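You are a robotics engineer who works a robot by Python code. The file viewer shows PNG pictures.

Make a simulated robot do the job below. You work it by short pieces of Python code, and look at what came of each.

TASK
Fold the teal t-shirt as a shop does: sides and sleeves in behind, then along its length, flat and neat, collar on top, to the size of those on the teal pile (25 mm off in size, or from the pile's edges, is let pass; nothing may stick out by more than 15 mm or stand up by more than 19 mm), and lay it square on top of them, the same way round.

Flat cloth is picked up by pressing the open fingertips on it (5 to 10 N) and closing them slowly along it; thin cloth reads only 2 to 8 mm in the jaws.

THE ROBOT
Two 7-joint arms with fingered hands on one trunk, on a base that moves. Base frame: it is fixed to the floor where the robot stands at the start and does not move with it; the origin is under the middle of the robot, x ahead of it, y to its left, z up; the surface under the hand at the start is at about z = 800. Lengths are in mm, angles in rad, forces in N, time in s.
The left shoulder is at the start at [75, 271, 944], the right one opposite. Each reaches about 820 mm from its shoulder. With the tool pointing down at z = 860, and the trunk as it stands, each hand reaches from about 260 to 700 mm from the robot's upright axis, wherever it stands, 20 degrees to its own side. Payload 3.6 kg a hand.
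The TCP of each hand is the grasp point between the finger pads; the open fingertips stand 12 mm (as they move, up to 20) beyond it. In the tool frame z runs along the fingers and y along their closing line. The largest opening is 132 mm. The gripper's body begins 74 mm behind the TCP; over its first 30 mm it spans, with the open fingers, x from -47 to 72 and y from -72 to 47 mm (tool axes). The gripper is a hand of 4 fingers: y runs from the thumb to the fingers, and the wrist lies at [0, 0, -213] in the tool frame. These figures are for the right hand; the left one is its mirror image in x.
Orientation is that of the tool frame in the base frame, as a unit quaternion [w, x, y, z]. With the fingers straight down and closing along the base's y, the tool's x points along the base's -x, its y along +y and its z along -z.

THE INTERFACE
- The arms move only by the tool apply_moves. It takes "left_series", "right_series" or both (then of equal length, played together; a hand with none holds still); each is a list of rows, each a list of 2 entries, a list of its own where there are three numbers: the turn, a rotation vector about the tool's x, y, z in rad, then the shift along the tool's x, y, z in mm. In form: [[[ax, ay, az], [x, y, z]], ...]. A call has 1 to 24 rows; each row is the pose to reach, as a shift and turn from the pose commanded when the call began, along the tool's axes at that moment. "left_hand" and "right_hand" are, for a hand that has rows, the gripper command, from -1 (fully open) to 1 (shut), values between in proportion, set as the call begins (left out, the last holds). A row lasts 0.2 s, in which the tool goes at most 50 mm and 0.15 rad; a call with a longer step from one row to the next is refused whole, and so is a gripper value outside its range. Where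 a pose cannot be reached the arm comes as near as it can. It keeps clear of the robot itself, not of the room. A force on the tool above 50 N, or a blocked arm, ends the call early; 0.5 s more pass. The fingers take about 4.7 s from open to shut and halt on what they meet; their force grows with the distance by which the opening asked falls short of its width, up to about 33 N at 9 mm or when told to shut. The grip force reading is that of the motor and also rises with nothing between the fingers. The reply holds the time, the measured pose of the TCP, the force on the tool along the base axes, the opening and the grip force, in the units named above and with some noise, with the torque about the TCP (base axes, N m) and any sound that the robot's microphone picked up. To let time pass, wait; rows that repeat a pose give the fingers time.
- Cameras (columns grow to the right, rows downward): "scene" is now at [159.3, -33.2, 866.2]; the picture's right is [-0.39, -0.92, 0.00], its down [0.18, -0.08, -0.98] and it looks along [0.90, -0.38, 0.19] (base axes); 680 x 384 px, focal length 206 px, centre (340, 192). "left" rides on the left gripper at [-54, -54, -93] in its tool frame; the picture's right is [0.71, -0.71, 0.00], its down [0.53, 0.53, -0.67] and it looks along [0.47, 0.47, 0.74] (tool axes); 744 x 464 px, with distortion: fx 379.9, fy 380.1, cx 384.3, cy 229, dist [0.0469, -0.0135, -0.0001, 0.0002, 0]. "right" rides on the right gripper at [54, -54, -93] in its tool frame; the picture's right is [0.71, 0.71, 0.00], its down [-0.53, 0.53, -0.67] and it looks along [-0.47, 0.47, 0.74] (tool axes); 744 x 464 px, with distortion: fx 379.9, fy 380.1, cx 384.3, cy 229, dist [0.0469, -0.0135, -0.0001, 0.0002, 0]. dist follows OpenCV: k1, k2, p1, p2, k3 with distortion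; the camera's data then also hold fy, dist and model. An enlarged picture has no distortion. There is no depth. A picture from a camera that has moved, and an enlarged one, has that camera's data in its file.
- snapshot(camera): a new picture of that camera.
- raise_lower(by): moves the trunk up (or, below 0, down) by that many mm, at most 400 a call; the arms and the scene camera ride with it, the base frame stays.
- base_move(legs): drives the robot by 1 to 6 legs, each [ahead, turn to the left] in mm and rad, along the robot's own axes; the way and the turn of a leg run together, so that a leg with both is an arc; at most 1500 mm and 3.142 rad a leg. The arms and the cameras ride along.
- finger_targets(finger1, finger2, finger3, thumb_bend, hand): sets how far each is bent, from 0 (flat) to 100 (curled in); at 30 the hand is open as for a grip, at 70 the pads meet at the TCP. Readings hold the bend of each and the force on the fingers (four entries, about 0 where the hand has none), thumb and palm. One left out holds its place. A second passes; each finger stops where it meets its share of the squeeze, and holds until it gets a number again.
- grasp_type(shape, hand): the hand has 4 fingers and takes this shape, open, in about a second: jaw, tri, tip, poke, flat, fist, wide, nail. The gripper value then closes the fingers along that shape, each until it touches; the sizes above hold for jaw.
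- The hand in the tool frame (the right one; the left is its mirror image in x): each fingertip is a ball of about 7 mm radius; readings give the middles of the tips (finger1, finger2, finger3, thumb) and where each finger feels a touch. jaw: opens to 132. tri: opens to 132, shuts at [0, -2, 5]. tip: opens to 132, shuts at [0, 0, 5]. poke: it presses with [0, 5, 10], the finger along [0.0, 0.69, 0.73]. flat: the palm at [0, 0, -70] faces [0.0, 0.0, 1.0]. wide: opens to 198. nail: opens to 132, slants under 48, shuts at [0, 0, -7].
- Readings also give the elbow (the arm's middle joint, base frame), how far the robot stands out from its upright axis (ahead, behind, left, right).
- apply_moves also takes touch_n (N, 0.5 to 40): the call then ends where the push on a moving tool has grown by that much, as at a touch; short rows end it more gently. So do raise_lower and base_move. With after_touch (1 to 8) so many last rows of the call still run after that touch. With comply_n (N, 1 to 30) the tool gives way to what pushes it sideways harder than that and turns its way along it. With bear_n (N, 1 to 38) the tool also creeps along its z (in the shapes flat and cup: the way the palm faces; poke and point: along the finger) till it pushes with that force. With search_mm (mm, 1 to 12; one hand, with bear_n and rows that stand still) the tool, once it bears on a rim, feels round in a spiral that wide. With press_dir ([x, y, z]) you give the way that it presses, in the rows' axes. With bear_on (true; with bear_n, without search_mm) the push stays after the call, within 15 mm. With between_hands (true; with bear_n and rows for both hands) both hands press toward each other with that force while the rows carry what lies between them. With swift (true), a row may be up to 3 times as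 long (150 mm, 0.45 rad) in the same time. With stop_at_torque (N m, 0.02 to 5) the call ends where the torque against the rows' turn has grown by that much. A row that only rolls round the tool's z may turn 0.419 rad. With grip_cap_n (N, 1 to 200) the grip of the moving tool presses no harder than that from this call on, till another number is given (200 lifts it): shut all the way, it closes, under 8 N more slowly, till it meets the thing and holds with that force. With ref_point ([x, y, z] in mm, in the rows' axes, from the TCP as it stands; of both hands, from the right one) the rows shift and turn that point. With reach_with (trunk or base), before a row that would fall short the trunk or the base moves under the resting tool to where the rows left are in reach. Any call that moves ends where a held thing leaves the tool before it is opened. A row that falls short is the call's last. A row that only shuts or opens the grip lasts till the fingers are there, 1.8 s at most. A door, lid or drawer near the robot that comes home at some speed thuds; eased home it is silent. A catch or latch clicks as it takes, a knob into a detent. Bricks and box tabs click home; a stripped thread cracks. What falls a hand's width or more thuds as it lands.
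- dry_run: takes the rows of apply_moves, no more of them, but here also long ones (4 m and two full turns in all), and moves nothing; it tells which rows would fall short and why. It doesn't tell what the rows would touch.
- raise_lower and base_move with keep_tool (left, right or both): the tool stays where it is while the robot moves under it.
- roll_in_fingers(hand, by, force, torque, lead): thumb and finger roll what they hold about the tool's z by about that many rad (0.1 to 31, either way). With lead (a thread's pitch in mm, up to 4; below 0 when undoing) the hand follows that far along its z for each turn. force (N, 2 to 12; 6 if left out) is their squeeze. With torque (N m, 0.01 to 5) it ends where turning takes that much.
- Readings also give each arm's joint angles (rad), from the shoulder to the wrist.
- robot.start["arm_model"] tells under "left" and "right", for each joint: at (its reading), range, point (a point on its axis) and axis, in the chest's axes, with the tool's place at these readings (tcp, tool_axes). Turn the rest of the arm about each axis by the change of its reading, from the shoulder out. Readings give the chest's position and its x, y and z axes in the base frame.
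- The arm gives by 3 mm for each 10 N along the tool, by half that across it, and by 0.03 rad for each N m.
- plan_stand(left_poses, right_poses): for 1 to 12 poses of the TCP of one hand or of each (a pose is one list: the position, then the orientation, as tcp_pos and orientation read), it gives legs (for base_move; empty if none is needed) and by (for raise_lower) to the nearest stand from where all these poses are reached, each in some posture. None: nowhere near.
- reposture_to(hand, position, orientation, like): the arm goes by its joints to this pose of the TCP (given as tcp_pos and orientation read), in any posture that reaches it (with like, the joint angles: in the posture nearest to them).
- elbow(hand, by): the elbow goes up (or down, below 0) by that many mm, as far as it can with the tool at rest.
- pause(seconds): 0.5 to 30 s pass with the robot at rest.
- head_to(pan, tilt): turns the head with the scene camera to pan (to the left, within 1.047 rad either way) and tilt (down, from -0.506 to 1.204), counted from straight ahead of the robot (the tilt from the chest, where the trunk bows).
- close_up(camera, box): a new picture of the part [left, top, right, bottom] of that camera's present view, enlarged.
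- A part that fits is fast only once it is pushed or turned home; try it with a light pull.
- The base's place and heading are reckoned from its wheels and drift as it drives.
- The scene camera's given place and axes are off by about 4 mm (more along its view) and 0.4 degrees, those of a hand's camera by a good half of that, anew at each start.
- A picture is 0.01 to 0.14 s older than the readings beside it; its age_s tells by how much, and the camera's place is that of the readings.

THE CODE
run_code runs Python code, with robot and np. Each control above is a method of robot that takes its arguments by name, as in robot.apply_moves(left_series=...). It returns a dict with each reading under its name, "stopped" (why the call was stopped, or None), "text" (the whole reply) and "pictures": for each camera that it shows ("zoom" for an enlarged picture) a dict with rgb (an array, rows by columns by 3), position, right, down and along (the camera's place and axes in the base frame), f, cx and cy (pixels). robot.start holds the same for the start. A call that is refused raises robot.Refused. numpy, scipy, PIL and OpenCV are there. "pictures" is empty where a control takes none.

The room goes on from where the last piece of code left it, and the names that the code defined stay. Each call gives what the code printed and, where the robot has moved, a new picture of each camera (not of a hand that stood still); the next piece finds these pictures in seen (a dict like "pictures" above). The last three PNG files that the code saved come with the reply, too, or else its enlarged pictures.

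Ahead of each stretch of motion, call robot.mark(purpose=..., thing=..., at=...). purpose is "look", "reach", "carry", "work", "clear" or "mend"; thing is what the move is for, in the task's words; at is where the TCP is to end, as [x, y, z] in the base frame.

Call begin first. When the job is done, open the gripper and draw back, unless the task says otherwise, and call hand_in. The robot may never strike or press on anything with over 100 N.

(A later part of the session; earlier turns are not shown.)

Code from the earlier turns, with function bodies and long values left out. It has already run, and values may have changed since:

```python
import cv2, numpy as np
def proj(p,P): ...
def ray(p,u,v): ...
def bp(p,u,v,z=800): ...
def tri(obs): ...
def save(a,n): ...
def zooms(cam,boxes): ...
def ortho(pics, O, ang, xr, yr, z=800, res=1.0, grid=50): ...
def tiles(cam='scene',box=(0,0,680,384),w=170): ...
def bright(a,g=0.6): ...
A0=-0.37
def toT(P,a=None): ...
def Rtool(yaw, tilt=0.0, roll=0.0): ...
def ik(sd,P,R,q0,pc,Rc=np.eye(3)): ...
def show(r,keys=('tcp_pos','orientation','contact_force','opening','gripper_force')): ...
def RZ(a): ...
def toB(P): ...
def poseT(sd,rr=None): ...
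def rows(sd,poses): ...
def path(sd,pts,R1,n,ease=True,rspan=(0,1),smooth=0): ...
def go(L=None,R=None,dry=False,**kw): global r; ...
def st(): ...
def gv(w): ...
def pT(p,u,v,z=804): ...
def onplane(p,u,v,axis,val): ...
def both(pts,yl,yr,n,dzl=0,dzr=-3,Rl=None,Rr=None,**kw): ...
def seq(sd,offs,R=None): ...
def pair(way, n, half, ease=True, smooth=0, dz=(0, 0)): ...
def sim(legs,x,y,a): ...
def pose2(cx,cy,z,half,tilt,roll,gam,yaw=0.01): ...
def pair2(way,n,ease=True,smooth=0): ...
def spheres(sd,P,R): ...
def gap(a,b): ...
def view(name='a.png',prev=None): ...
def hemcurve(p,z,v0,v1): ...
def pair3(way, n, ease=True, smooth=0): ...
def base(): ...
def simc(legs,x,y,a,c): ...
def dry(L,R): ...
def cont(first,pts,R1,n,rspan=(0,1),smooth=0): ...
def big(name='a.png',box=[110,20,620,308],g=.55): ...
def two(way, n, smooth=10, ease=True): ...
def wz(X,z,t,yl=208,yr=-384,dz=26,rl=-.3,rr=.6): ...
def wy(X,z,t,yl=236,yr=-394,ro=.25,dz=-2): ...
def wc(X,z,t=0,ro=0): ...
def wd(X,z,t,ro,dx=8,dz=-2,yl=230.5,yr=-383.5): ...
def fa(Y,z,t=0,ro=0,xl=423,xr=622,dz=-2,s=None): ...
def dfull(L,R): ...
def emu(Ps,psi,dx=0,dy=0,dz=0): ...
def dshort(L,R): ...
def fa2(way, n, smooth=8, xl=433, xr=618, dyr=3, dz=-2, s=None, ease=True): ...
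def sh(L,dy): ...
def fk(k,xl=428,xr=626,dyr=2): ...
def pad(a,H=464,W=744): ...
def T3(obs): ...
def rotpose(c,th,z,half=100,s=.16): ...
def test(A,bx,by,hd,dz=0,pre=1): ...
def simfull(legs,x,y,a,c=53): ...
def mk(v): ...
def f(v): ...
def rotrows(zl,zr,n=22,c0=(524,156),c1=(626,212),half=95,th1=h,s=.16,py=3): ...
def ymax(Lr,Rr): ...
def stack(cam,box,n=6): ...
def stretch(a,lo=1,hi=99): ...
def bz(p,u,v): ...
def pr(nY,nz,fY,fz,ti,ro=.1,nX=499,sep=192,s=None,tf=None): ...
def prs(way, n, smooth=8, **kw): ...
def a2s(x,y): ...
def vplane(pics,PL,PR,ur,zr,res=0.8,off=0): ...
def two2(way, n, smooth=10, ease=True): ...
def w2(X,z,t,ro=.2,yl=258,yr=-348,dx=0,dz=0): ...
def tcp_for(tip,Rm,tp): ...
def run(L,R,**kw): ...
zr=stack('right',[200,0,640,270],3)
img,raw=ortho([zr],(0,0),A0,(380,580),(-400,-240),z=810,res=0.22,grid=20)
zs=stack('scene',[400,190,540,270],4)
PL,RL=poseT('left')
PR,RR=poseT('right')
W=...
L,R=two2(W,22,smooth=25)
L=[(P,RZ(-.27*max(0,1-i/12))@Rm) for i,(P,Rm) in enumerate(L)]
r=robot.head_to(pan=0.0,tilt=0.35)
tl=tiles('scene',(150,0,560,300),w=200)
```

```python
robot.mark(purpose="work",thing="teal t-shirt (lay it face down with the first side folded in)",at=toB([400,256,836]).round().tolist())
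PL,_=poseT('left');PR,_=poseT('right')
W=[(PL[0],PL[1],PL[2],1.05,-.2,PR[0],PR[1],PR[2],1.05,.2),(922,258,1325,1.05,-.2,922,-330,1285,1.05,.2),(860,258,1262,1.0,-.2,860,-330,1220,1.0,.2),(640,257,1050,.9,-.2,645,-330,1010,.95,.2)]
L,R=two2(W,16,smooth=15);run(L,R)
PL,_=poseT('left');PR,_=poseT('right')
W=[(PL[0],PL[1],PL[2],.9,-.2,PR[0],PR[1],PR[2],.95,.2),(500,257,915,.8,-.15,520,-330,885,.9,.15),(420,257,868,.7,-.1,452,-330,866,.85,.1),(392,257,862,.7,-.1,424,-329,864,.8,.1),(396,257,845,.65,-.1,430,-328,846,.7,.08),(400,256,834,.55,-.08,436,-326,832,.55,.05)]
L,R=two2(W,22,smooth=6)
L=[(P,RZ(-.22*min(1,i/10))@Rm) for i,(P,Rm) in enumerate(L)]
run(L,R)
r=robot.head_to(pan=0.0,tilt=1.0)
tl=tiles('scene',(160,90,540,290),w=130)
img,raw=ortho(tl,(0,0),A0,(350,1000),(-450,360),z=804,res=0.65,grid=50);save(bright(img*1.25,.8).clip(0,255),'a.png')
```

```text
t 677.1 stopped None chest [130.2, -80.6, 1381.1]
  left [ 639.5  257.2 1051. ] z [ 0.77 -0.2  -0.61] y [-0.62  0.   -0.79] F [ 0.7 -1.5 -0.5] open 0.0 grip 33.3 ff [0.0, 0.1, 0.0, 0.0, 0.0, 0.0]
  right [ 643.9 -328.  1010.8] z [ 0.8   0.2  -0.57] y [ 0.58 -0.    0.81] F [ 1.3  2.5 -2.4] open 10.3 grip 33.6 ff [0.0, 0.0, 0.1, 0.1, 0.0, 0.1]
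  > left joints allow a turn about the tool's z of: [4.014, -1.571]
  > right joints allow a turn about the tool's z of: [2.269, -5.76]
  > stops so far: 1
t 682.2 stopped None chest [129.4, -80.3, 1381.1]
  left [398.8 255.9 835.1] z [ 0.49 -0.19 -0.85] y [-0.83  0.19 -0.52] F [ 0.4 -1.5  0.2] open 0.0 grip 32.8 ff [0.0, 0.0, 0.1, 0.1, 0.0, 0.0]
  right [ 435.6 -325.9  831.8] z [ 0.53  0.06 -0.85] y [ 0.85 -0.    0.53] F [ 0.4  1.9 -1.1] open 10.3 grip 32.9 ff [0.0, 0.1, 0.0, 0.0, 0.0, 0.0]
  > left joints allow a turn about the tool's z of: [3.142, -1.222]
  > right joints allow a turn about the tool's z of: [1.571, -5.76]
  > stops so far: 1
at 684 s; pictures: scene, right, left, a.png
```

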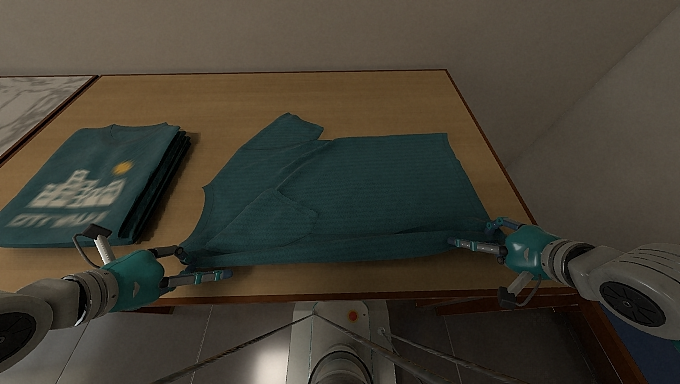

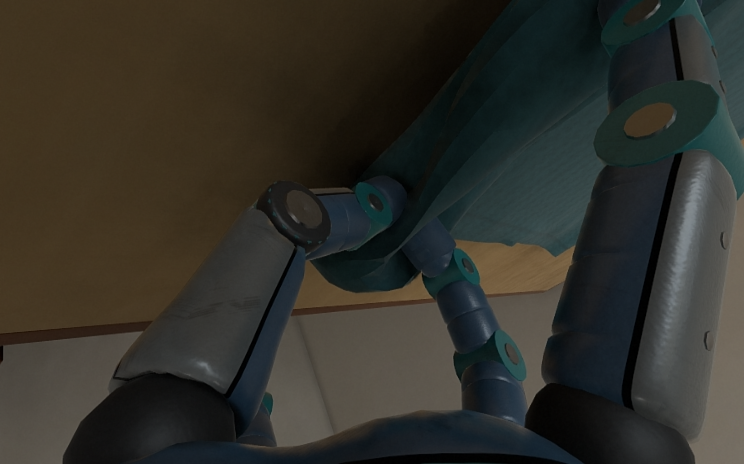

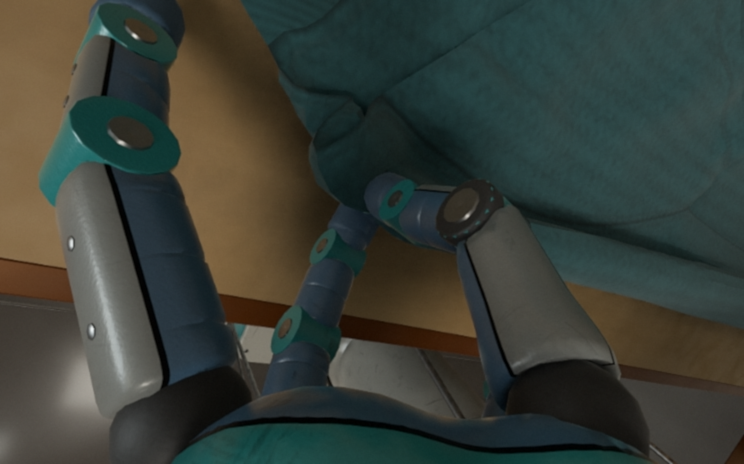

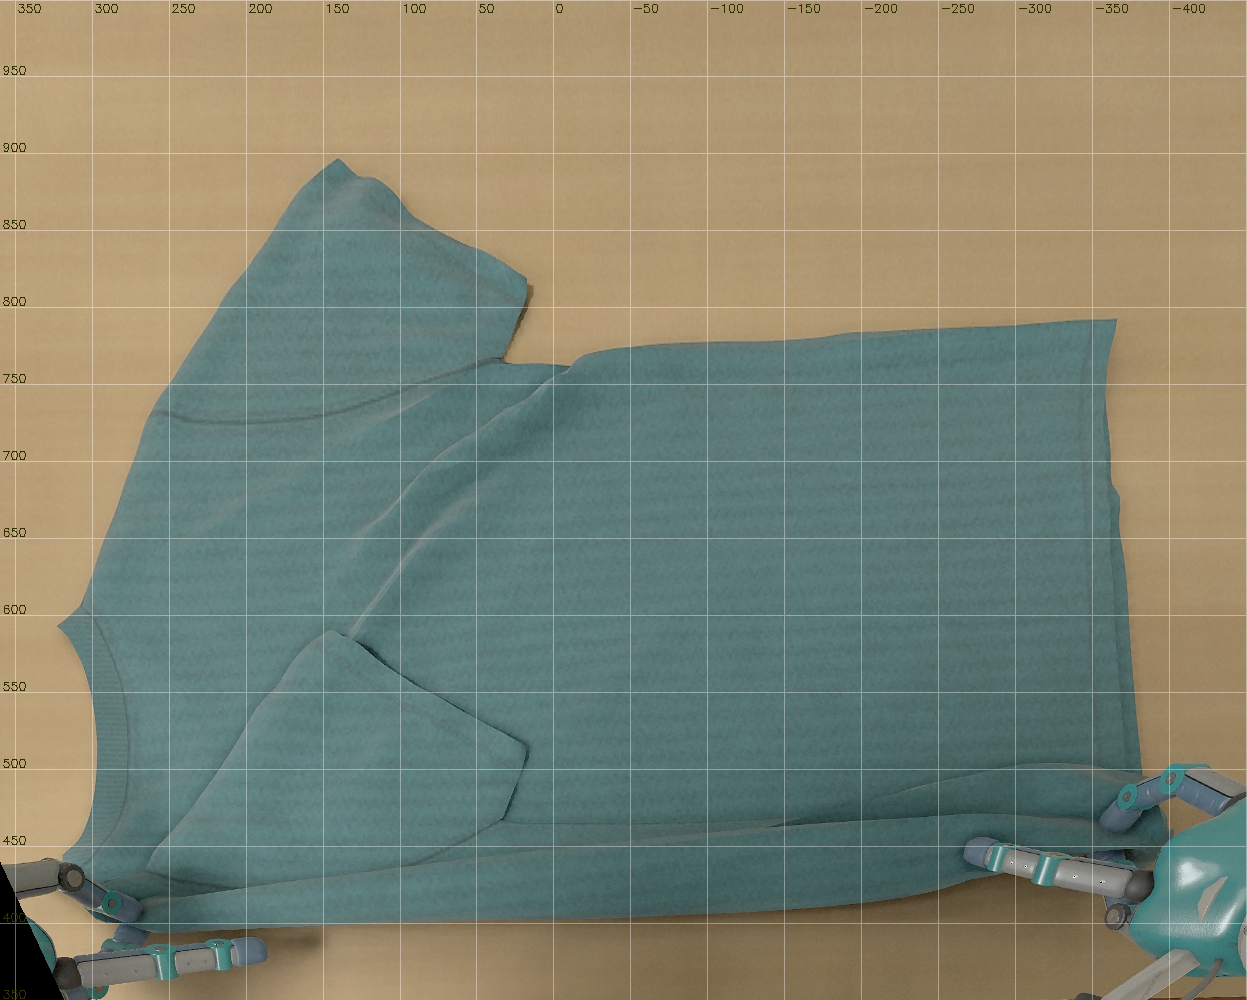

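```python
robot.mark(purpose="clear",thing="teal t-shirt (let go of the first side fold)",at=toB([400,250,930]).round().tolist())
PL,RL=poseT('left');PR,RR=poseT('right')
RL2=Rtool(np.pi-.45,-.38,.03);RR2=Rtool(0,.32,.02)
L=path('left',[[393,254,826]],RL2,4);R=path('right',[[429,-324,825]],RR2,4)
run(L,R)
L=seq('left',[[0,0,0],[0,0,1],[-1,0,2],[-2,0,2],[-4,0,2],[-8,0,3],[-14,0,4],[-22,0,6]])
R=seq('right',[[0,0,0],[0,0,1],[-1,0,2],[-3,0,2],[-8,0,2],[-18,0,1],[-32,0,1],[-48,0,2]])
L=cont(L,[[362,262,850],[400,275,930]],Rtool(np.pi-.7,-.4,.03),8,smooth=10)
R=cont(R,[[368,-326,840],[400,-335,930]],Rtool(0,.2,0),8,smooth=10)
run(L,R,left_hand=gv(44),right_hand=gv(50))
tl=tiles('scene',(160,90,540,300),w=130)
img,raw=ortho(tl,(0,0),A0,(330,980),(-450,360),z=806,res=0.65,grid=50);save(bright(img*1.25,.8).clip(0,255),'a.png')
```

```text
t 685.1 stopped None chest [129.6, -80.4, 1381.4]
  left [392.8 254.6 825.7] z [ 0.32 -0.19 -0.93] y [-0.84  0.4  -0.37] F [ 0.3 -1.5  0. ] open 0.0 grip 33.0 ff [0.0, 0.0, 0.0, 0.1, 0.0, 0.0]
  right [ 429.4 -323.9  825.3] z [ 0.31  0.02 -0.95] y [0.95 0.   0.31] F [ 0.2  1.8 -0.5] open 10.3 grip 33.3 ff [0.0, 0.0, 0.0, 0.1, 0.1, 0.0]
  > left joints allow a turn about the tool's z of: [3.491, -3.84]
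  > right joints allow a turn about the tool's z of: [1.571, -5.585]
  > stops so far: 1
t 689.5 stopped None chest [129.9, -80.4, 1381.4]
  left [400.4 275.3 929.6] z [ 0.27 -0.27 -0.92] y [-0.7   0.6  -0.39] F [-0.2 -0.2  0.2] open 43.2 grip 0.1 ff [0.1, 0.1, 0.0, 0.0, 0.0, 0.0]
  right [ 399.8 -335.   930. ] z [ 0.2   0.   -0.98] y [ 0.98 -0.    0.2 ] F [ 0.1  0.9 -0.5] open 51.3 grip 0.0 ff [0.0, 0.0, 0.0, 0.0, 0.1, 0.0]
  > left joints allow a turn about the tool's z of: [3.84, -2.443]
  > right joints allow a turn about the tool's z of: [1.745, -5.411]
  > stops so far: 1
at 690 s; pictures: scene, right, left, a.png
```

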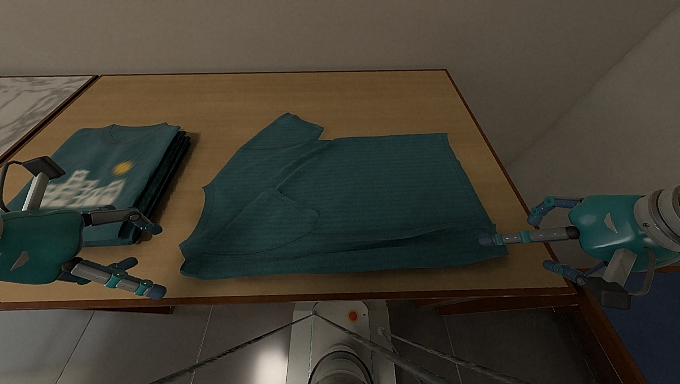

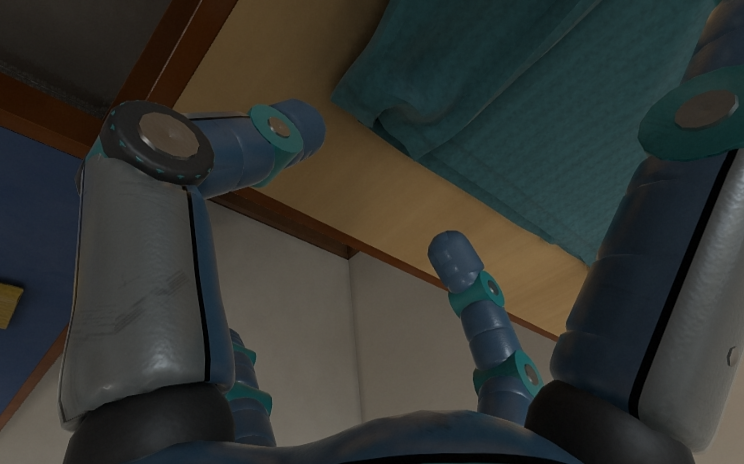

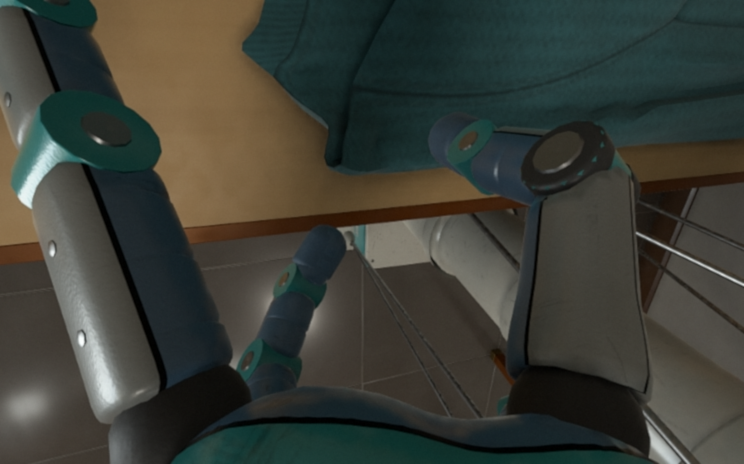

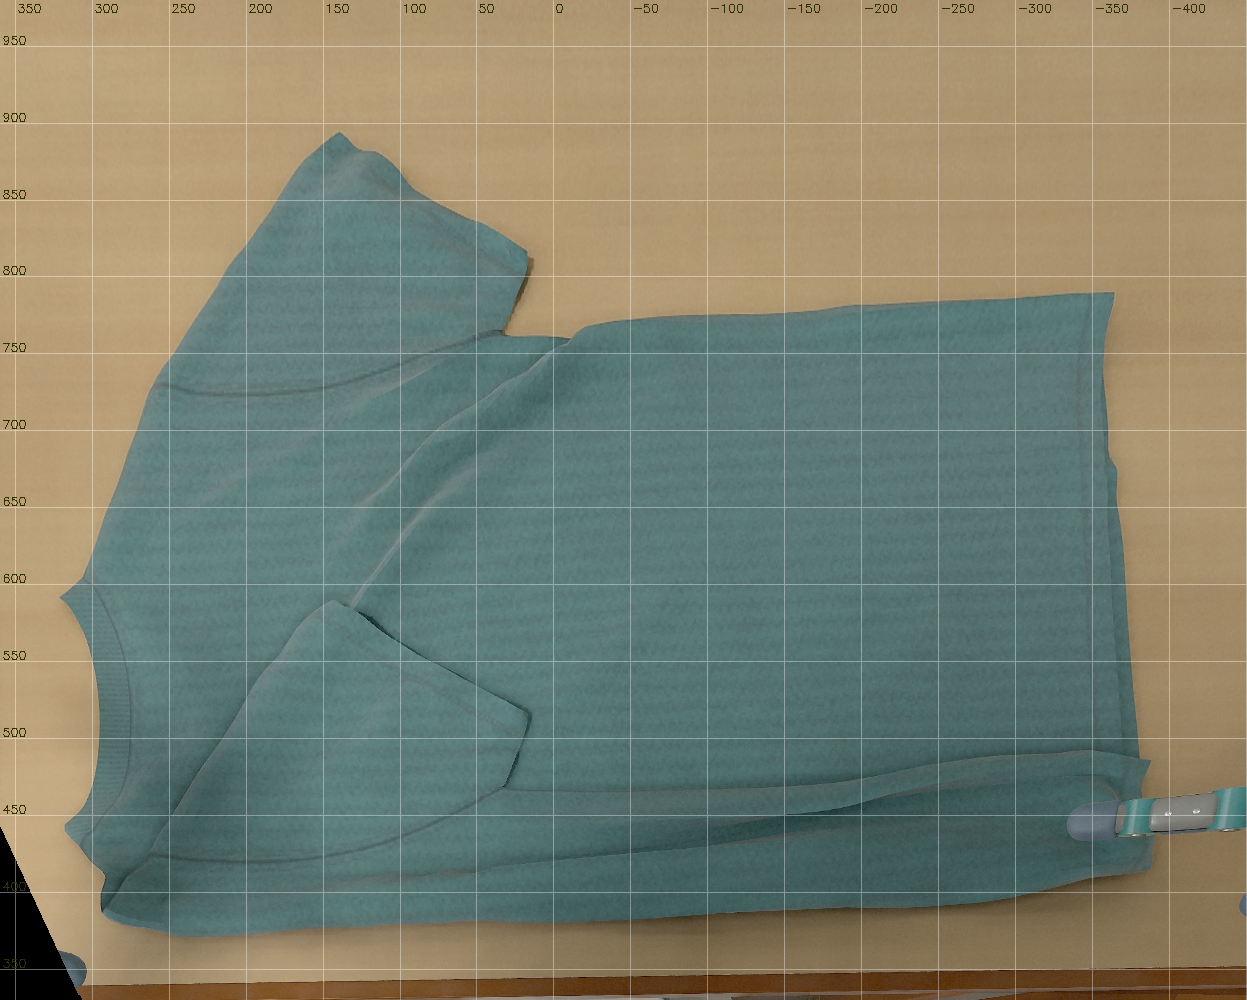

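```python
scT=tl
robot.mark(purpose="reach",thing="teal t-shirt (far sleeve and hem corner)",at=toB([864,133,815]).round().tolist())
b=base()
A=[((np.array([864,133,813.]),Rtool(0.1)),(np.array([762,-332,813.]),Rtool(0,0,0)))]
for hd in(-.15,-.22,-.3):
  for dz in(-210,-280):
    tr=simfull([[0,hd-b[2]]],*b)[-1];print(hd,dz,test(A,tr[0],tr[1],hd,dz))
```

```text
-0.15 -210 left row 1  row 1: the arm is stretched short by 70.0 mm and 0.332 rad | right row 1  row 1: the arm is stretched short by 32.0 mm and 0.017 rad
-0.15 -280 left row 1  row 1: the arm is stretched short by 55.0 mm and 0.244 rad | right row 1  row 1: the arm is stretched short by 17.0 mm and 0.017 rad
-0.22 -210 left row 1  row 1: the arm is stretched short by 48.0 mm and 0.227 rad | right row 1  row 1: the arm is stretched short by 51.0 mm and 0.035 rad
-0.22 -280 left row 1  row 1: the arm is stretched short by 32.0 mm and 0.14 rad | right row 1  row 1: the arm is stretched short by 38.0 mm and 0.017 rad
-0.3 -210 left row 1  row 1: the arm is stretched short by 24.0 mm and 0.122 rad | right row 1  row 1: the arm is stretched short by 73.0 mm and 0.052 rad
-0.3 -280 left row 1  row 1: the arm is stretched short by 6.0 mm and 0.017 rad | right row 1  row 1: the arm is stretched short by 60.0 mm and 0.035 rad
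at 690 s; pictures: scene
```

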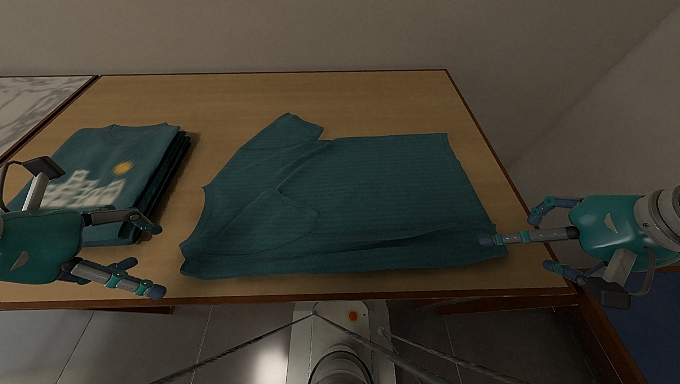

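```python
A1=[((np.array([700,200,900.]),Rtool(0.1,.2)),(np.array([762,-332,812.]),Rtool(0,0,0)))]
print(test(A1,b[0],b[1],b[2],-265))
A2=[((np.array([866,133,812.]),Rtool(0.1)),(np.array([750,-332,850.]),Rtool(0,.5,0)))]
for hd in(-.36,-.42,-.5):
    tr=simfull([[0,hd-b[2]]],*b)[-1];print(hd,tr.round(1),test(A2,tr[0],tr[1],hd,-265))
L=path('left',[[520,290,1080],[640,300,1190]],Rtool(0.5,.1),22,smooth=30)
R=path('right',[[520,-335,1060],[715,-335,1150]],Rtool(0,.15),22,smooth=30)
print(dshort(L,R))
```

```text
every row is in reach
-0.36 [152.9  -9.2  -0.4] every row is in reach
-0.42 [154.1  -6.2  -0.4] every row is in reach
-0.5 [156.   -2.4  -0.5] every row is in reach
every row is in reach
at 690 s; pictures: scene
```

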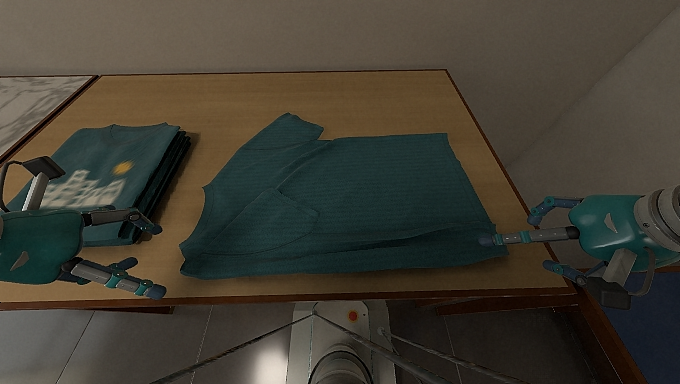

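```python
L=path('left',[[540,300,1080],[690,340,1195]],Rtool(0.48,.1),22,smooth=30)
R=path('right',[[520,-335,1060],[722,-322,1145]],Rtool(0,.12),22,smooth=30)
run(L,R,left_hand=gv(42),right_hand=gv(42))
r=robot.raise_lower(by=-265);st()
zr=stack('right',[200,0,640,270],3)
img,raw=ortho([zr],(0,0),A0,(660,840),(-400,-240),z=803,res=0.22,grid=20);save(bright(img*1.5,.7).clip(0,255),'a.png')
```

```text
t 695.0 stopped None chest [130.8, -80.8, 1380.6]
  left [ 689.3  341.3 1195.7] z [ 0.09  0.04 -0.99] y [0.88 0.46 0.1 ] F [0. 0. 0.] open 41.6 grip 0.0 ff [0.1, 0.0, 0.0, 0.0, 0.0, 0.0]
  right [ 721.3 -322.2 1144.9] z [ 0.12 -0.   -0.99] y [0.99 0.   0.12] F [ 0.1  0.7 -0.4] open 41.9 grip 0.1 ff [0.1, 0.0, 0.1, 0.0, 0.0, 0.1]
  > left joints allow a turn about the tool's z of: [0.873, -5.236]
  > right joints allow a turn about the tool's z of: [2.618, -3.665]
  > stops so far: 1
t 698.9 stopped None chest [138.4, -83.7, 1115.5]
  left [689.2 340.8 932. ] z [ 0.09  0.04 -0.99] y [0.88 0.46 0.1 ] F [0.4 0.1 0.4] open 41.6 grip 0.0 ff [0.0, 0.0, 0.1, 0.1, 0.0, 0.1]
  right [ 721.2 -322.2  882. ] z [ 0.13 -0.   -0.99] y [0.99 0.   0.13] F [ 0.   0.8 -0.4] open 41.9 grip 0.1 ff [0.0, 0.0, 0.0, 0.1, 0.1, 0.0]
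  > stops so far: 1
at 699 s; pictures: scene, right, left, a.png
```

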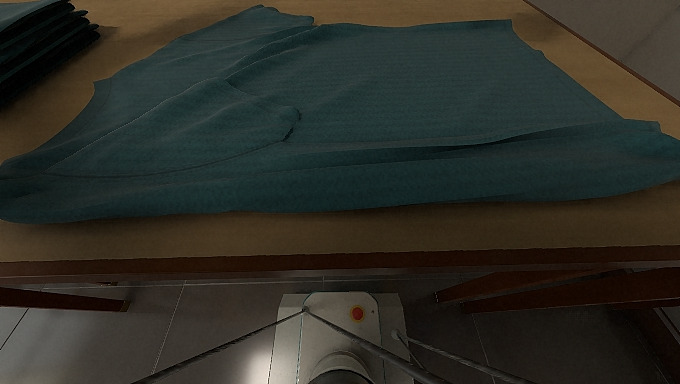

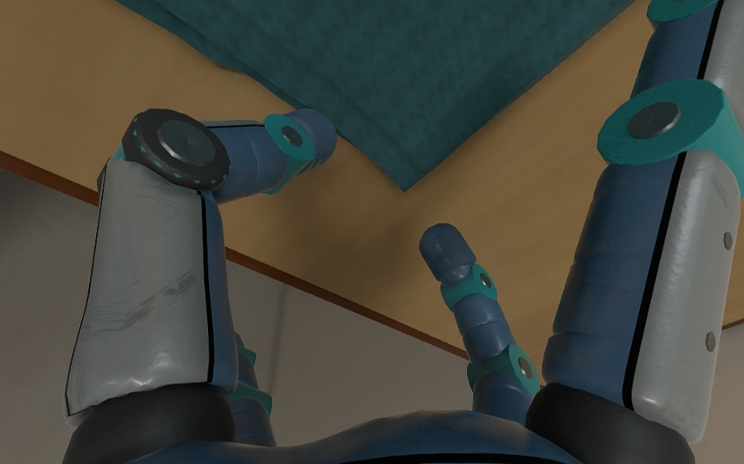

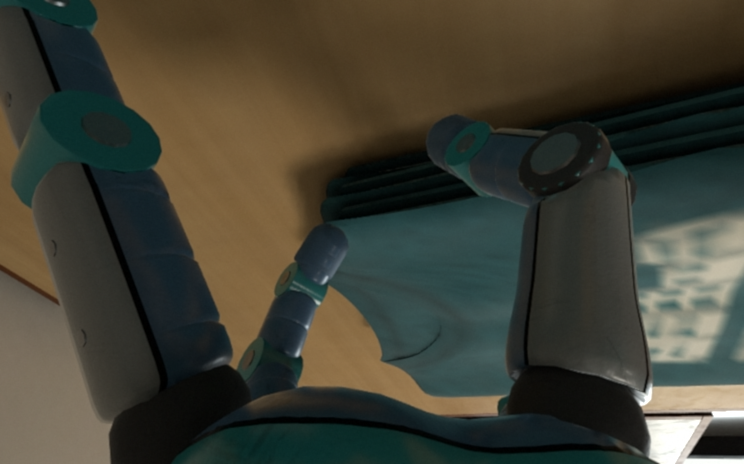

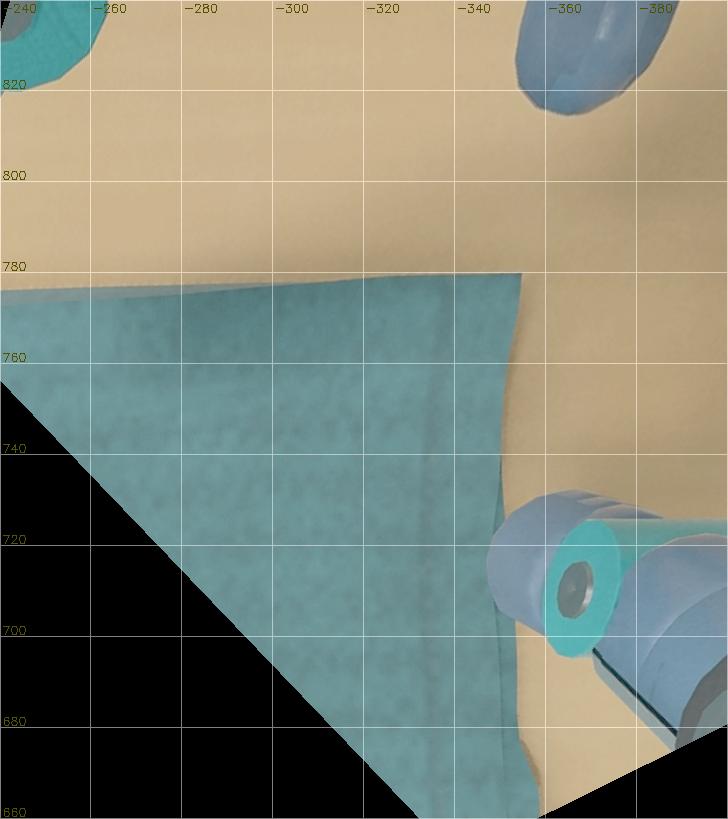

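```python
run(None,path('right',[[750,-326,850],[758,-326,828]],Rtool(0),7,smooth=8))
go(None,seq('right',[[0,0,-3*i] for i in range(1,9)]),touch_n=4.5)
go(None,seq('right',[[0,0,0]]*10),right_hand=1,bear_n=7)
run(None,path('right',[poseT('right')[0]+[-4,0,20],poseT('right')[0]+[-12,0,38]],Rtool(0,.5),7))
r2=robot.head_to(pan=0.0,tilt=0.6)
```

```text
t 700.6 stopped None chest [138.7, -83.7, 1115.8]
  left [689.1 340.7 930.7] z [ 0.09  0.04 -1.  ] y [0.88 0.46 0.1 ] F [0.1 0.  0. ] open 41.6 grip 0.1 ff [0.0, 0.1, 0.0, 0.1, 0.1, 0.0]
  right [ 757.8 -325.7  825.5] z [-0.01 -0.   -1.  ] y [ 1.   -0.   -0.01] F [-0.   0.3 -0.4] open 41.9 grip 0.0 ff [0.1, 0.1, 0.1, 0.0, 0.0, 0.0]
  > right joints allow a turn about the tool's z of: [3.142, -3.316]
  > stops so far: 1
t 702.5 stopped stopped in row 7 (right hand): the force on the tool changed by as much as was asked; the commanded pose now lies on the row's line, as far along as the tool got chest [138.4, -83.6, 1115.8]
  left [689.  340.6 930.6] z [ 0.09  0.04 -1.  ] y [0.88 0.46 0.1 ] F [0.2 0.2 0.2] open 41.6 grip 0.1 ff [0.0, 0.0, 0.1, 0.1, 0.0, 0.0]
  right [ 757.7 -325.9  812.8] z [-0.01 -0.   -1.  ] y [ 1.    0.   -0.01] F [-0.4  0.3  1.5] open 42.2 grip 0.1 ff [0.0, 0.0, 0.1, 0.0, 0.0, 0.0]
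  > right joints allow a turn about the tool's z of: [3.142, -3.316]
  > stops so far: 1
  > stopped in row 7 (right hand): the force on the tool changed by as much as was asked; the commanded pose now lies on the row's line, as far along as the tool got
t 706.8 stopped None chest [138.1, -83.3, 1115.8]
  left [688.6 340.8 930.8] z [ 0.09  0.04 -0.99] y [0.88 0.46 0.1 ] F [0.1 0.  0.1] open 41.6 grip 0.0 ff [0.0, 0.0, 0.0, 0.1, 0.1, 0.0]
  right [ 758.4 -326.1  812.5] z [-0. -0. -1.] y [ 1.  0. -0.] F [-0.7  0.2  6.5] open 2.8 grip 32.8 ff [0.0, 6.7, 0.1, 0.0, 0.0, 0.1]
  > right joints allow a turn about the tool's z of: [2.967, -3.316]
  > stops so far: 1
t 708.7 stopped None chest [138.7, -83.7, 1115.8]
  left [689.2 340.7 930.6] z [ 0.09  0.04 -1.  ] y [0.88 0.46 0.1 ] F [-0.1  0.1  0. ] open 41.6 grip 0.0 ff [0.0, 0.0, 0.0, 0.1, 0.0, 0.0]
  right [ 745.6 -325.8  846.8] z [ 0.48  0.01 -0.88] y [0.88 0.   0.48] F [ 0.3  1.  -1.1] open 2.9 grip 32.8 ff [0.0, 0.0, 0.0, 0.1, 0.1, 0.1]
  > right joints allow a turn about the tool's z of: [3.316, -4.014]
  > stops so far: 1
at 710 s; pictures: scene, right
```

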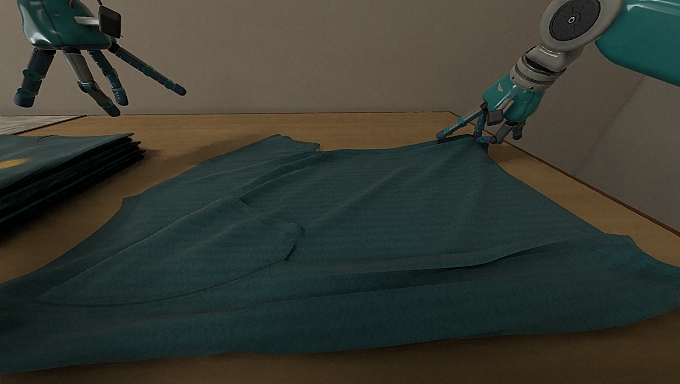

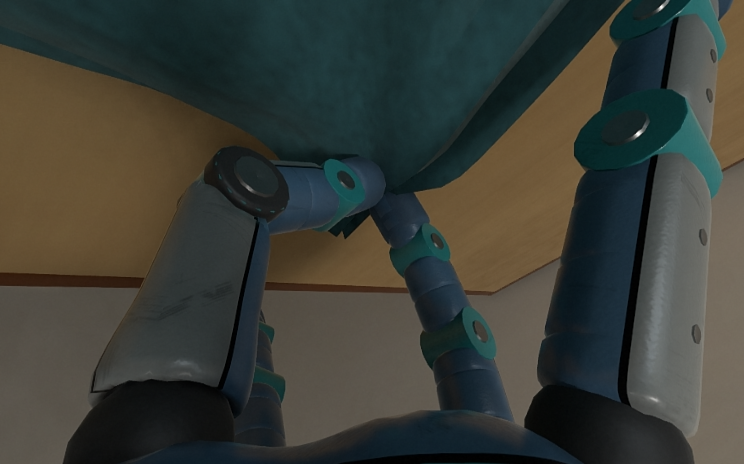

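```python
r=robot.base_move(legs=[[0,-0.37]],keep_tool='right');st();print(base())
run(path('left',[[835,128,880]],Rtool(0.12,.12),6),None)
zl=stack('left',[104,0,544,270],3)
img,raw=ortho([zl],(0,0),A0,(760,930),(40,210),z=804,res=0.22,grid=20);save(bright(img*1.5,.7).clip(0,255),'a.png')
```

```text
t 713.9 stopped None chest [148.2, -68.5, 1116.1]
  left [782.1 122.2 931.2] z [ 0.1   0.01 -0.99] y [0.99 0.11 0.1 ] F [-0.1  0.2  0.3] open 41.6 grip 0.0 ff [0.1, 0.0, 0.1, 0.1, 0.0, 0.1]
  right [ 741.9 -325.5  847.4] z [ 0.47  0.   -0.88] y [ 0.88 -0.    0.47] F [ 0.4  0.6 -1.9] open 2.9 grip 33.0 ff [0.1, 0.0, 0.0, 0.1, 0.0, 0.0]
  > stops so far: 1
(np.float64(154.0), np.float64(-7.2), -0.379)
t 715.9 stopped None chest [148.5, -68.9, 1116.1]
  left [834.9 127.7 879.8] z [ 0.12  0.02 -0.99] y [0.99 0.12 0.12] F [-0.1  0.4  0.2] open 41.6 grip 0.0 ff [0.0, 0.1, 0.1, 0.0, 0.0, 0.0]
  right [ 741.8 -325.5  847.3] z [ 0.47  0.   -0.88] y [ 0.88 -0.    0.47] F [ 0.5  0.4 -1.8] open 2.9 grip 32.7 ff [0.1, 0.0, 0.1, 0.0, 0.0, 0.1]
  > left joints allow a turn about the tool's z of: [0.873, -5.585]
  > stops so far: 1
at 716 s; pictures: scene, right, left, a.png
```

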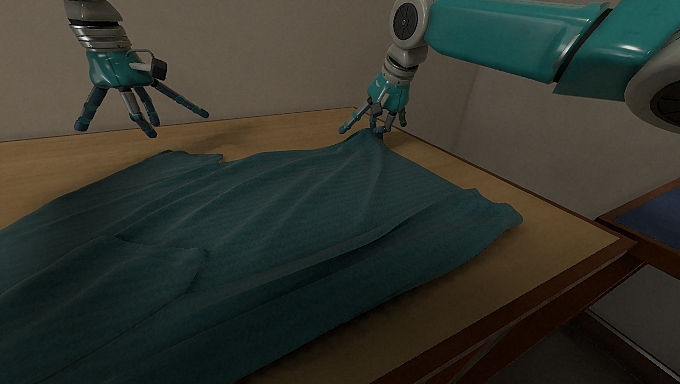

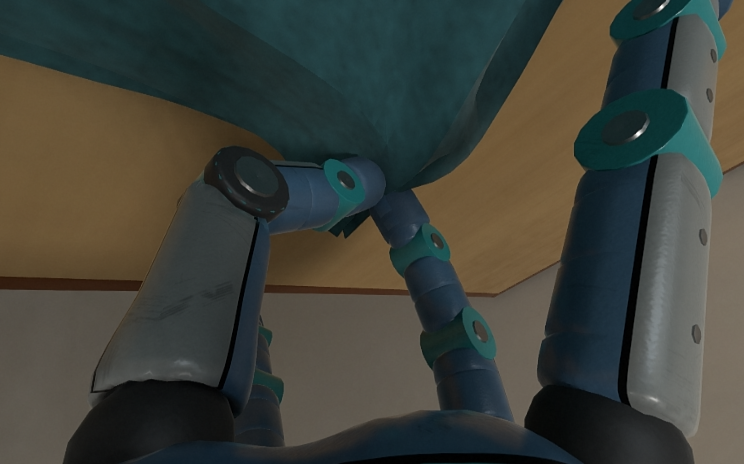

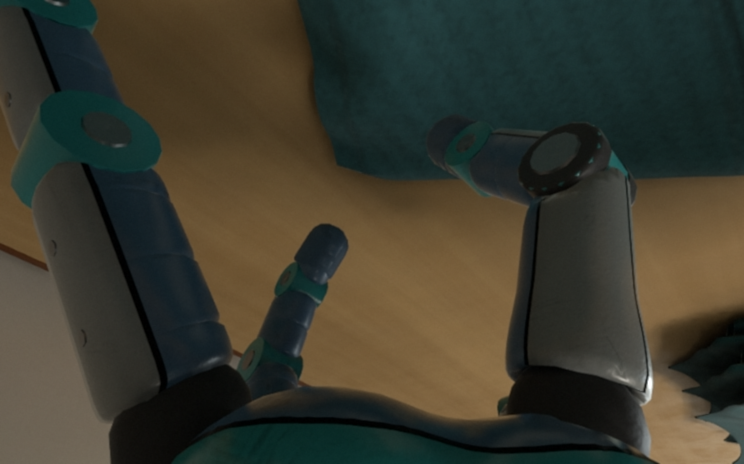

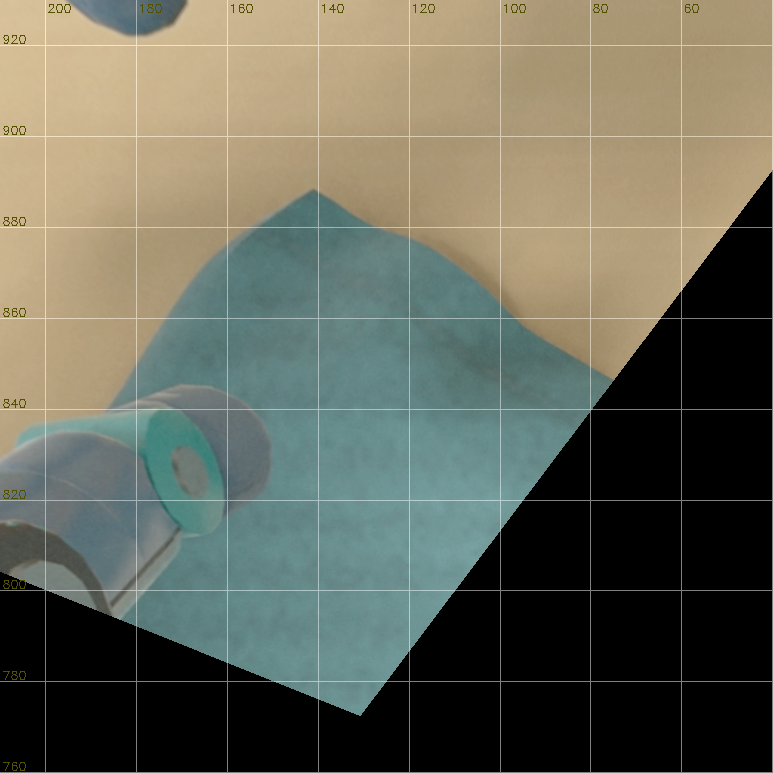

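```python
run(path('left',[[853,131,850],[857,131,828]],Rtool(0.08),6,smooth=8),None)
go(seq('left',[[0,0,-3*i] for i in range(1,9)]),None,touch_n=4.5)
go(seq('left',[[0,0,0]]*10),None,left_hand=1,bear_n=7)
run(path('left',[poseT('left')[0]+[-1,0,20],poseT('left')[0]+[-4,0,45]],Rtool(0.05,.2),5),None)
```

```text
t 717.6 stopped None chest [148.5, -68.8, 1116.1]
  left [856.8 131.  827.5] z [ 0. -0. -1.] y [1.   0.08 0.  ] F [-0.1  0.2  0.8] open 41.6 grip 0.1 ff [0.0, 0.0, 0.0, 0.0, 0.0, 0.0]
  right [ 742.3 -325.3  847. ] z [ 0.47  0.   -0.88] y [ 0.88 -0.    0.47] F [ 0.5  0.5 -1.9] open 2.9 grip 33.0 ff [0.0, 0.0, 0.0, 0.1, 0.0, 0.0]
  > left joints allow a turn about the tool's z of: [0.524, -5.585]
  > stops so far: 1
t 719.3 stopped stopped in row 6 (left hand): the force on the tool changed by as much as was asked; the commanded pose now lies on the row's line, as far along as the tool got chest [148.2, -68.7, 1116.1]
  left [857.3 131.  816.6] z [-0. -0. -1.] y [ 1.    0.08 -0.  ] F [-0.5  0.5  2.4] open 41.8 grip 0.1 ff [0.0, 0.0, 0.0, 0.0, 0.0, 0.0]
  right [ 742.1 -325.4  847. ] z [ 0.47  0.   -0.88] y [ 0.88 -0.    0.47] F [ 0.8  0.5 -1.6] open 2.9 grip 33.3 ff [0.1, 0.0, 0.1, 0.0, 0.0, 0.1]
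  > left joints allow a turn about the tool's z of: [0.524, -5.585]
  > stops so far: 1
  > stopped in row 6 (left hand): the force on the tool changed by as much as was asked; the commanded pose now lies on the row's line, as far along as the tool got
t 723.5 stopped None chest [147.8, -68.8, 1116.2]
  left [858.6 130.2 817.5] z [ 0.01 -0.   -1.  ] y [1.   0.08 0.  ] F [ 1.7 -0.3  8.2] open 0.0 grip 33.0 ff [0.0, 7.7, 0.0, 0.1, 0.0, 0.0]
  right [ 741.9 -325.5  847.3] z [ 0.47  0.   -0.88] y [ 0.88 -0.    0.47] F [ 0.8  0.6 -1.7] open 2.9 grip 33.1 ff [0.0, 0.0, 0.0, 0.0, 0.1, 0.0]
  > left joints allow a turn about the tool's z of: [0.524, -5.585]
  > stops so far: 1
t 725.0 stopped None chest [148.5, -68.9, 1116.1]
  left [853.1 130.1 858.1] z [ 0.19  0.01 -0.98] y [0.98 0.05 0.19] F [0.1 0.1 0. ] open 0.0 grip 32.9 ff [0.0, 0.0, 0.0, 0.1, 0.0, 0.0]
  right [ 742.4 -325.6  846.9] z [ 0.47  0.   -0.88] y [ 0.88 -0.    0.47] F [ 0.9  0.5 -1.9] open 2.9 grip 32.7 ff [0.0, 0.0, 0.0, 0.0, 0.0, 0.0]
  > left joints allow a turn about the tool's z of: [0.698, -5.585]
  > stops so far: 1
at 725 s; pictures: scene, left
```

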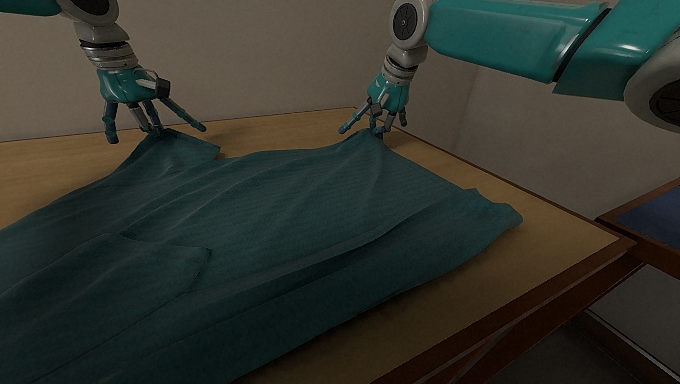

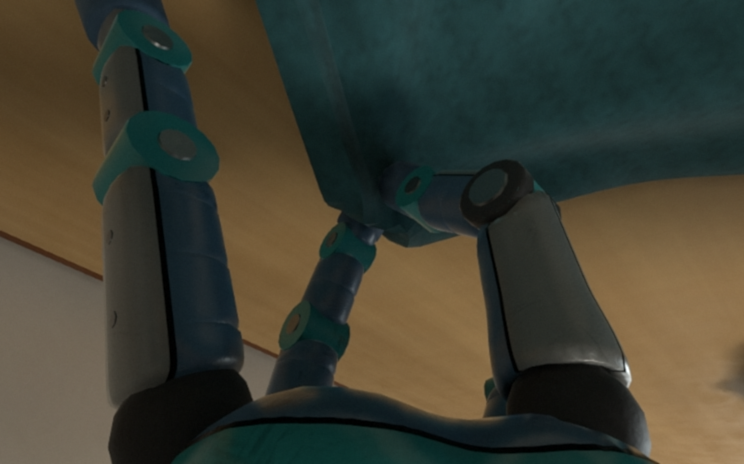

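```python
robot.mark(purpose="work",thing="teal t-shirt (fold the second side and sleeve in)",at=toB([480,118,842]).round().tolist())
def arcrow(th,k=.95):
    u=(1-np.cos(th))/2
    t=np.interp(th,[.3,1.6,2.6,3.1],[.25,.7,.75,.6])
    zl=max(809+k*188*np.sin(th),846);zr=max(809+k*78*np.sin(th),842)
    return (657+188*np.cos(th)+8*u,133-13*u,zl,t,-.08,675+75*np.cos(th)+10*u,-329-6*u,zr,max(t,.5),.08)
PL,_=poseT('left');PR,_=poseT('right')
W=[(PL[0],PL[1],PL[2],.2,0,PR[0],PR[1],PR[2],.5,0)]+[arcrow(t) for t in np.linspace(.6,2.1,8)]
L,R=two(W,14,smooth=8);run(L,R)
r=robot.head_to(pan=0.3,tilt=0.6)
z1=big('a.png',[60,30,620,346],.55)
```

```text
Traceback (most recent call last):
  File "code222", line 9, in <module>
    L,R=two(W,14,smooth=8);run(L,R)
                           ~~~^^^^^
  File "code210", line 4, in run
    if not t.startswith('every'): raise Exception(t)
                                  ^^^^^^^^^^^^^^^^^^
Exception: left row 11, 12, 13, 14  s end (1 is at the shoulder) short by 27.0 mm and 0.017 rad
at 725 s; pictures: scene
```

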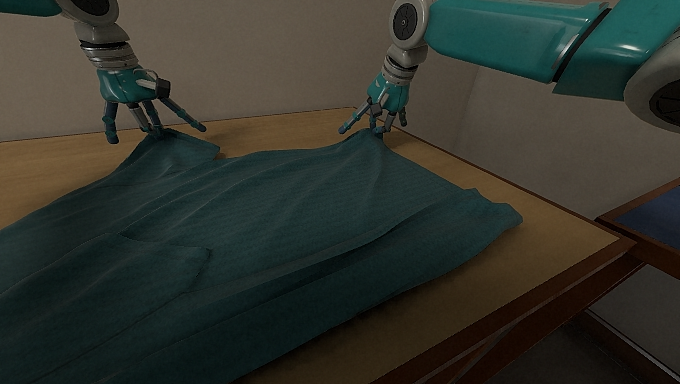

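```python
W1=[(PL[0],PL[1],PL[2],.2,0,PR[0],PR[1],PR[2],.5,0)]+[arcrow(t) for t in np.linspace(.6,1.45,5)]
L,R=two(W1,10,smooth=8);print(dshort(L,R))
W2=[arcrow(t) for t in np.linspace(1.45,3.1,9)]
L2,R2=two(W2,12,smooth=8)
b=base()
for hd,dz in[(b[2],260),(0,260),(0,150)]:
    tr=simfull([[0,hd-b[2]]],*b)[-1];print(hd,dz,test(list(zip(L+L2,R+R2)),tr[0],tr[1],hd,dz))
```

```text
every row is in reach
-0.379 260 left row 11, 12, 13, 14, 15, 16, 17, 18, 19, 20, 21, 22  s end (1 is at the shoulder) short by 7.0 mm and 0.017 rad | right row 1, 2, 3, 4, 5, 6  row 1: the arm is stretched short by 93.0 mm and 0.0 rad
0 260 left row 1, 2, 3, 14, 15, 16, 17, 18, 19, 20, 21, 22  row 1: the arm is stretched short by 145.0 mm and 0.175 rad
0 150 left row 1, 2  row 1: the arm is stretched short by 78.0 mm and 0.122 rad
at 725 s; pictures: scene
```

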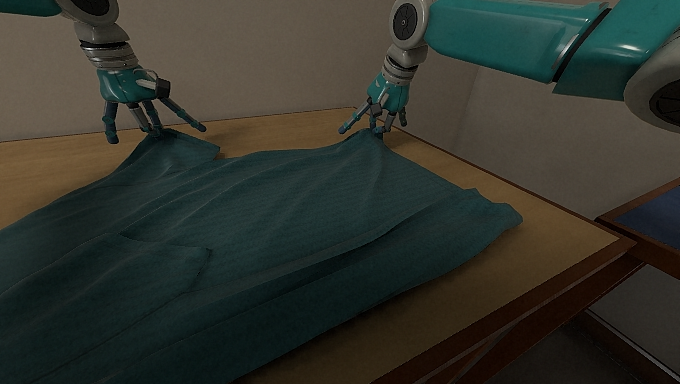

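```python
run(L,R)
r=robot.base_move(legs=[[0,0.37]],keep_tool='both');st();print(base())
r=robot.raise_lower(by=150,keep_tool='both');st()
r=robot.head_to(pan=0.0,tilt=0.75)
z1=big('a.png',[60,30,620,346],.55)
```

```text
t 727.8 stopped None chest [148.5, -68.7, 1116.1]
  left [683.6 128.  987.1] z [ 0.6  -0.08 -0.79] y [ 0.8 -0.   0.6] F [ 0.9 -0.1  0.5] open 0.0 grip 32.6 ff [0.0, 0.0, 0.0, 0.0, 0.0, 0.0]
  right [ 688.2 -332.   882.6] z [ 0.6   0.08 -0.8 ] y [ 0.8 -0.   0.6] F [ 1.   0.2 -2.6] open 2.9 grip 32.8 ff [0.0, 0.1, 0.1, 0.1, 0.1, 0.1]
  > left joints allow a turn about the tool's z of: [1.571, -4.887]
  > right joints allow a turn about the tool's z of: [2.967, -5.236]
  > stops so far: 1
t 731.9 stopped None chest [142.6, -86.4, 1115.8]
  left [683.8 128.3 987. ] z [ 0.6  -0.08 -0.8 ] y [0.8 0.  0.6] F [0.4 0.1 0.1] open 0.0 grip 32.8 ff [0.1, 0.0, 0.0, 0.0, 0.0, 0.1]
  right [ 689.  -331.5  882.7] z [ 0.6   0.08 -0.8 ] y [0.8  0.01 0.6 ] F [ 0.8  1.1 -1.5] open 2.9 grip 32.8 ff [0.1, 0.0, 0.0, 0.0, 0.0, 0.0]
  > stops so far: 1
(np.float64(152.1), np.float64(-29.2), -0.003)
t 734.8 stopped None chest [135.6, -83.3, 1265.8]
  left [684.1 128.  986.3] z [ 0.6  -0.08 -0.8 ] y [ 0.8 -0.   0.6] F [ 0.4 -0.1  0.1] open 0.0 grip 33.3 ff [0.1, 0.0, 0.0, 0.0, 0.0, 0.0]
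  right [ 688.9 -331.2  881.4] z [ 0.6   0.08 -0.79] y [0.8  0.01 0.6 ] F [ 0.9  1.  -1.8] open 2.9 grip 33.3 ff [0.0, 0.0, 0.1, 0.1, 0.0, 0.0]
  > stops so far: 1
at 736 s; pictures: scene, right, left, a.png
```

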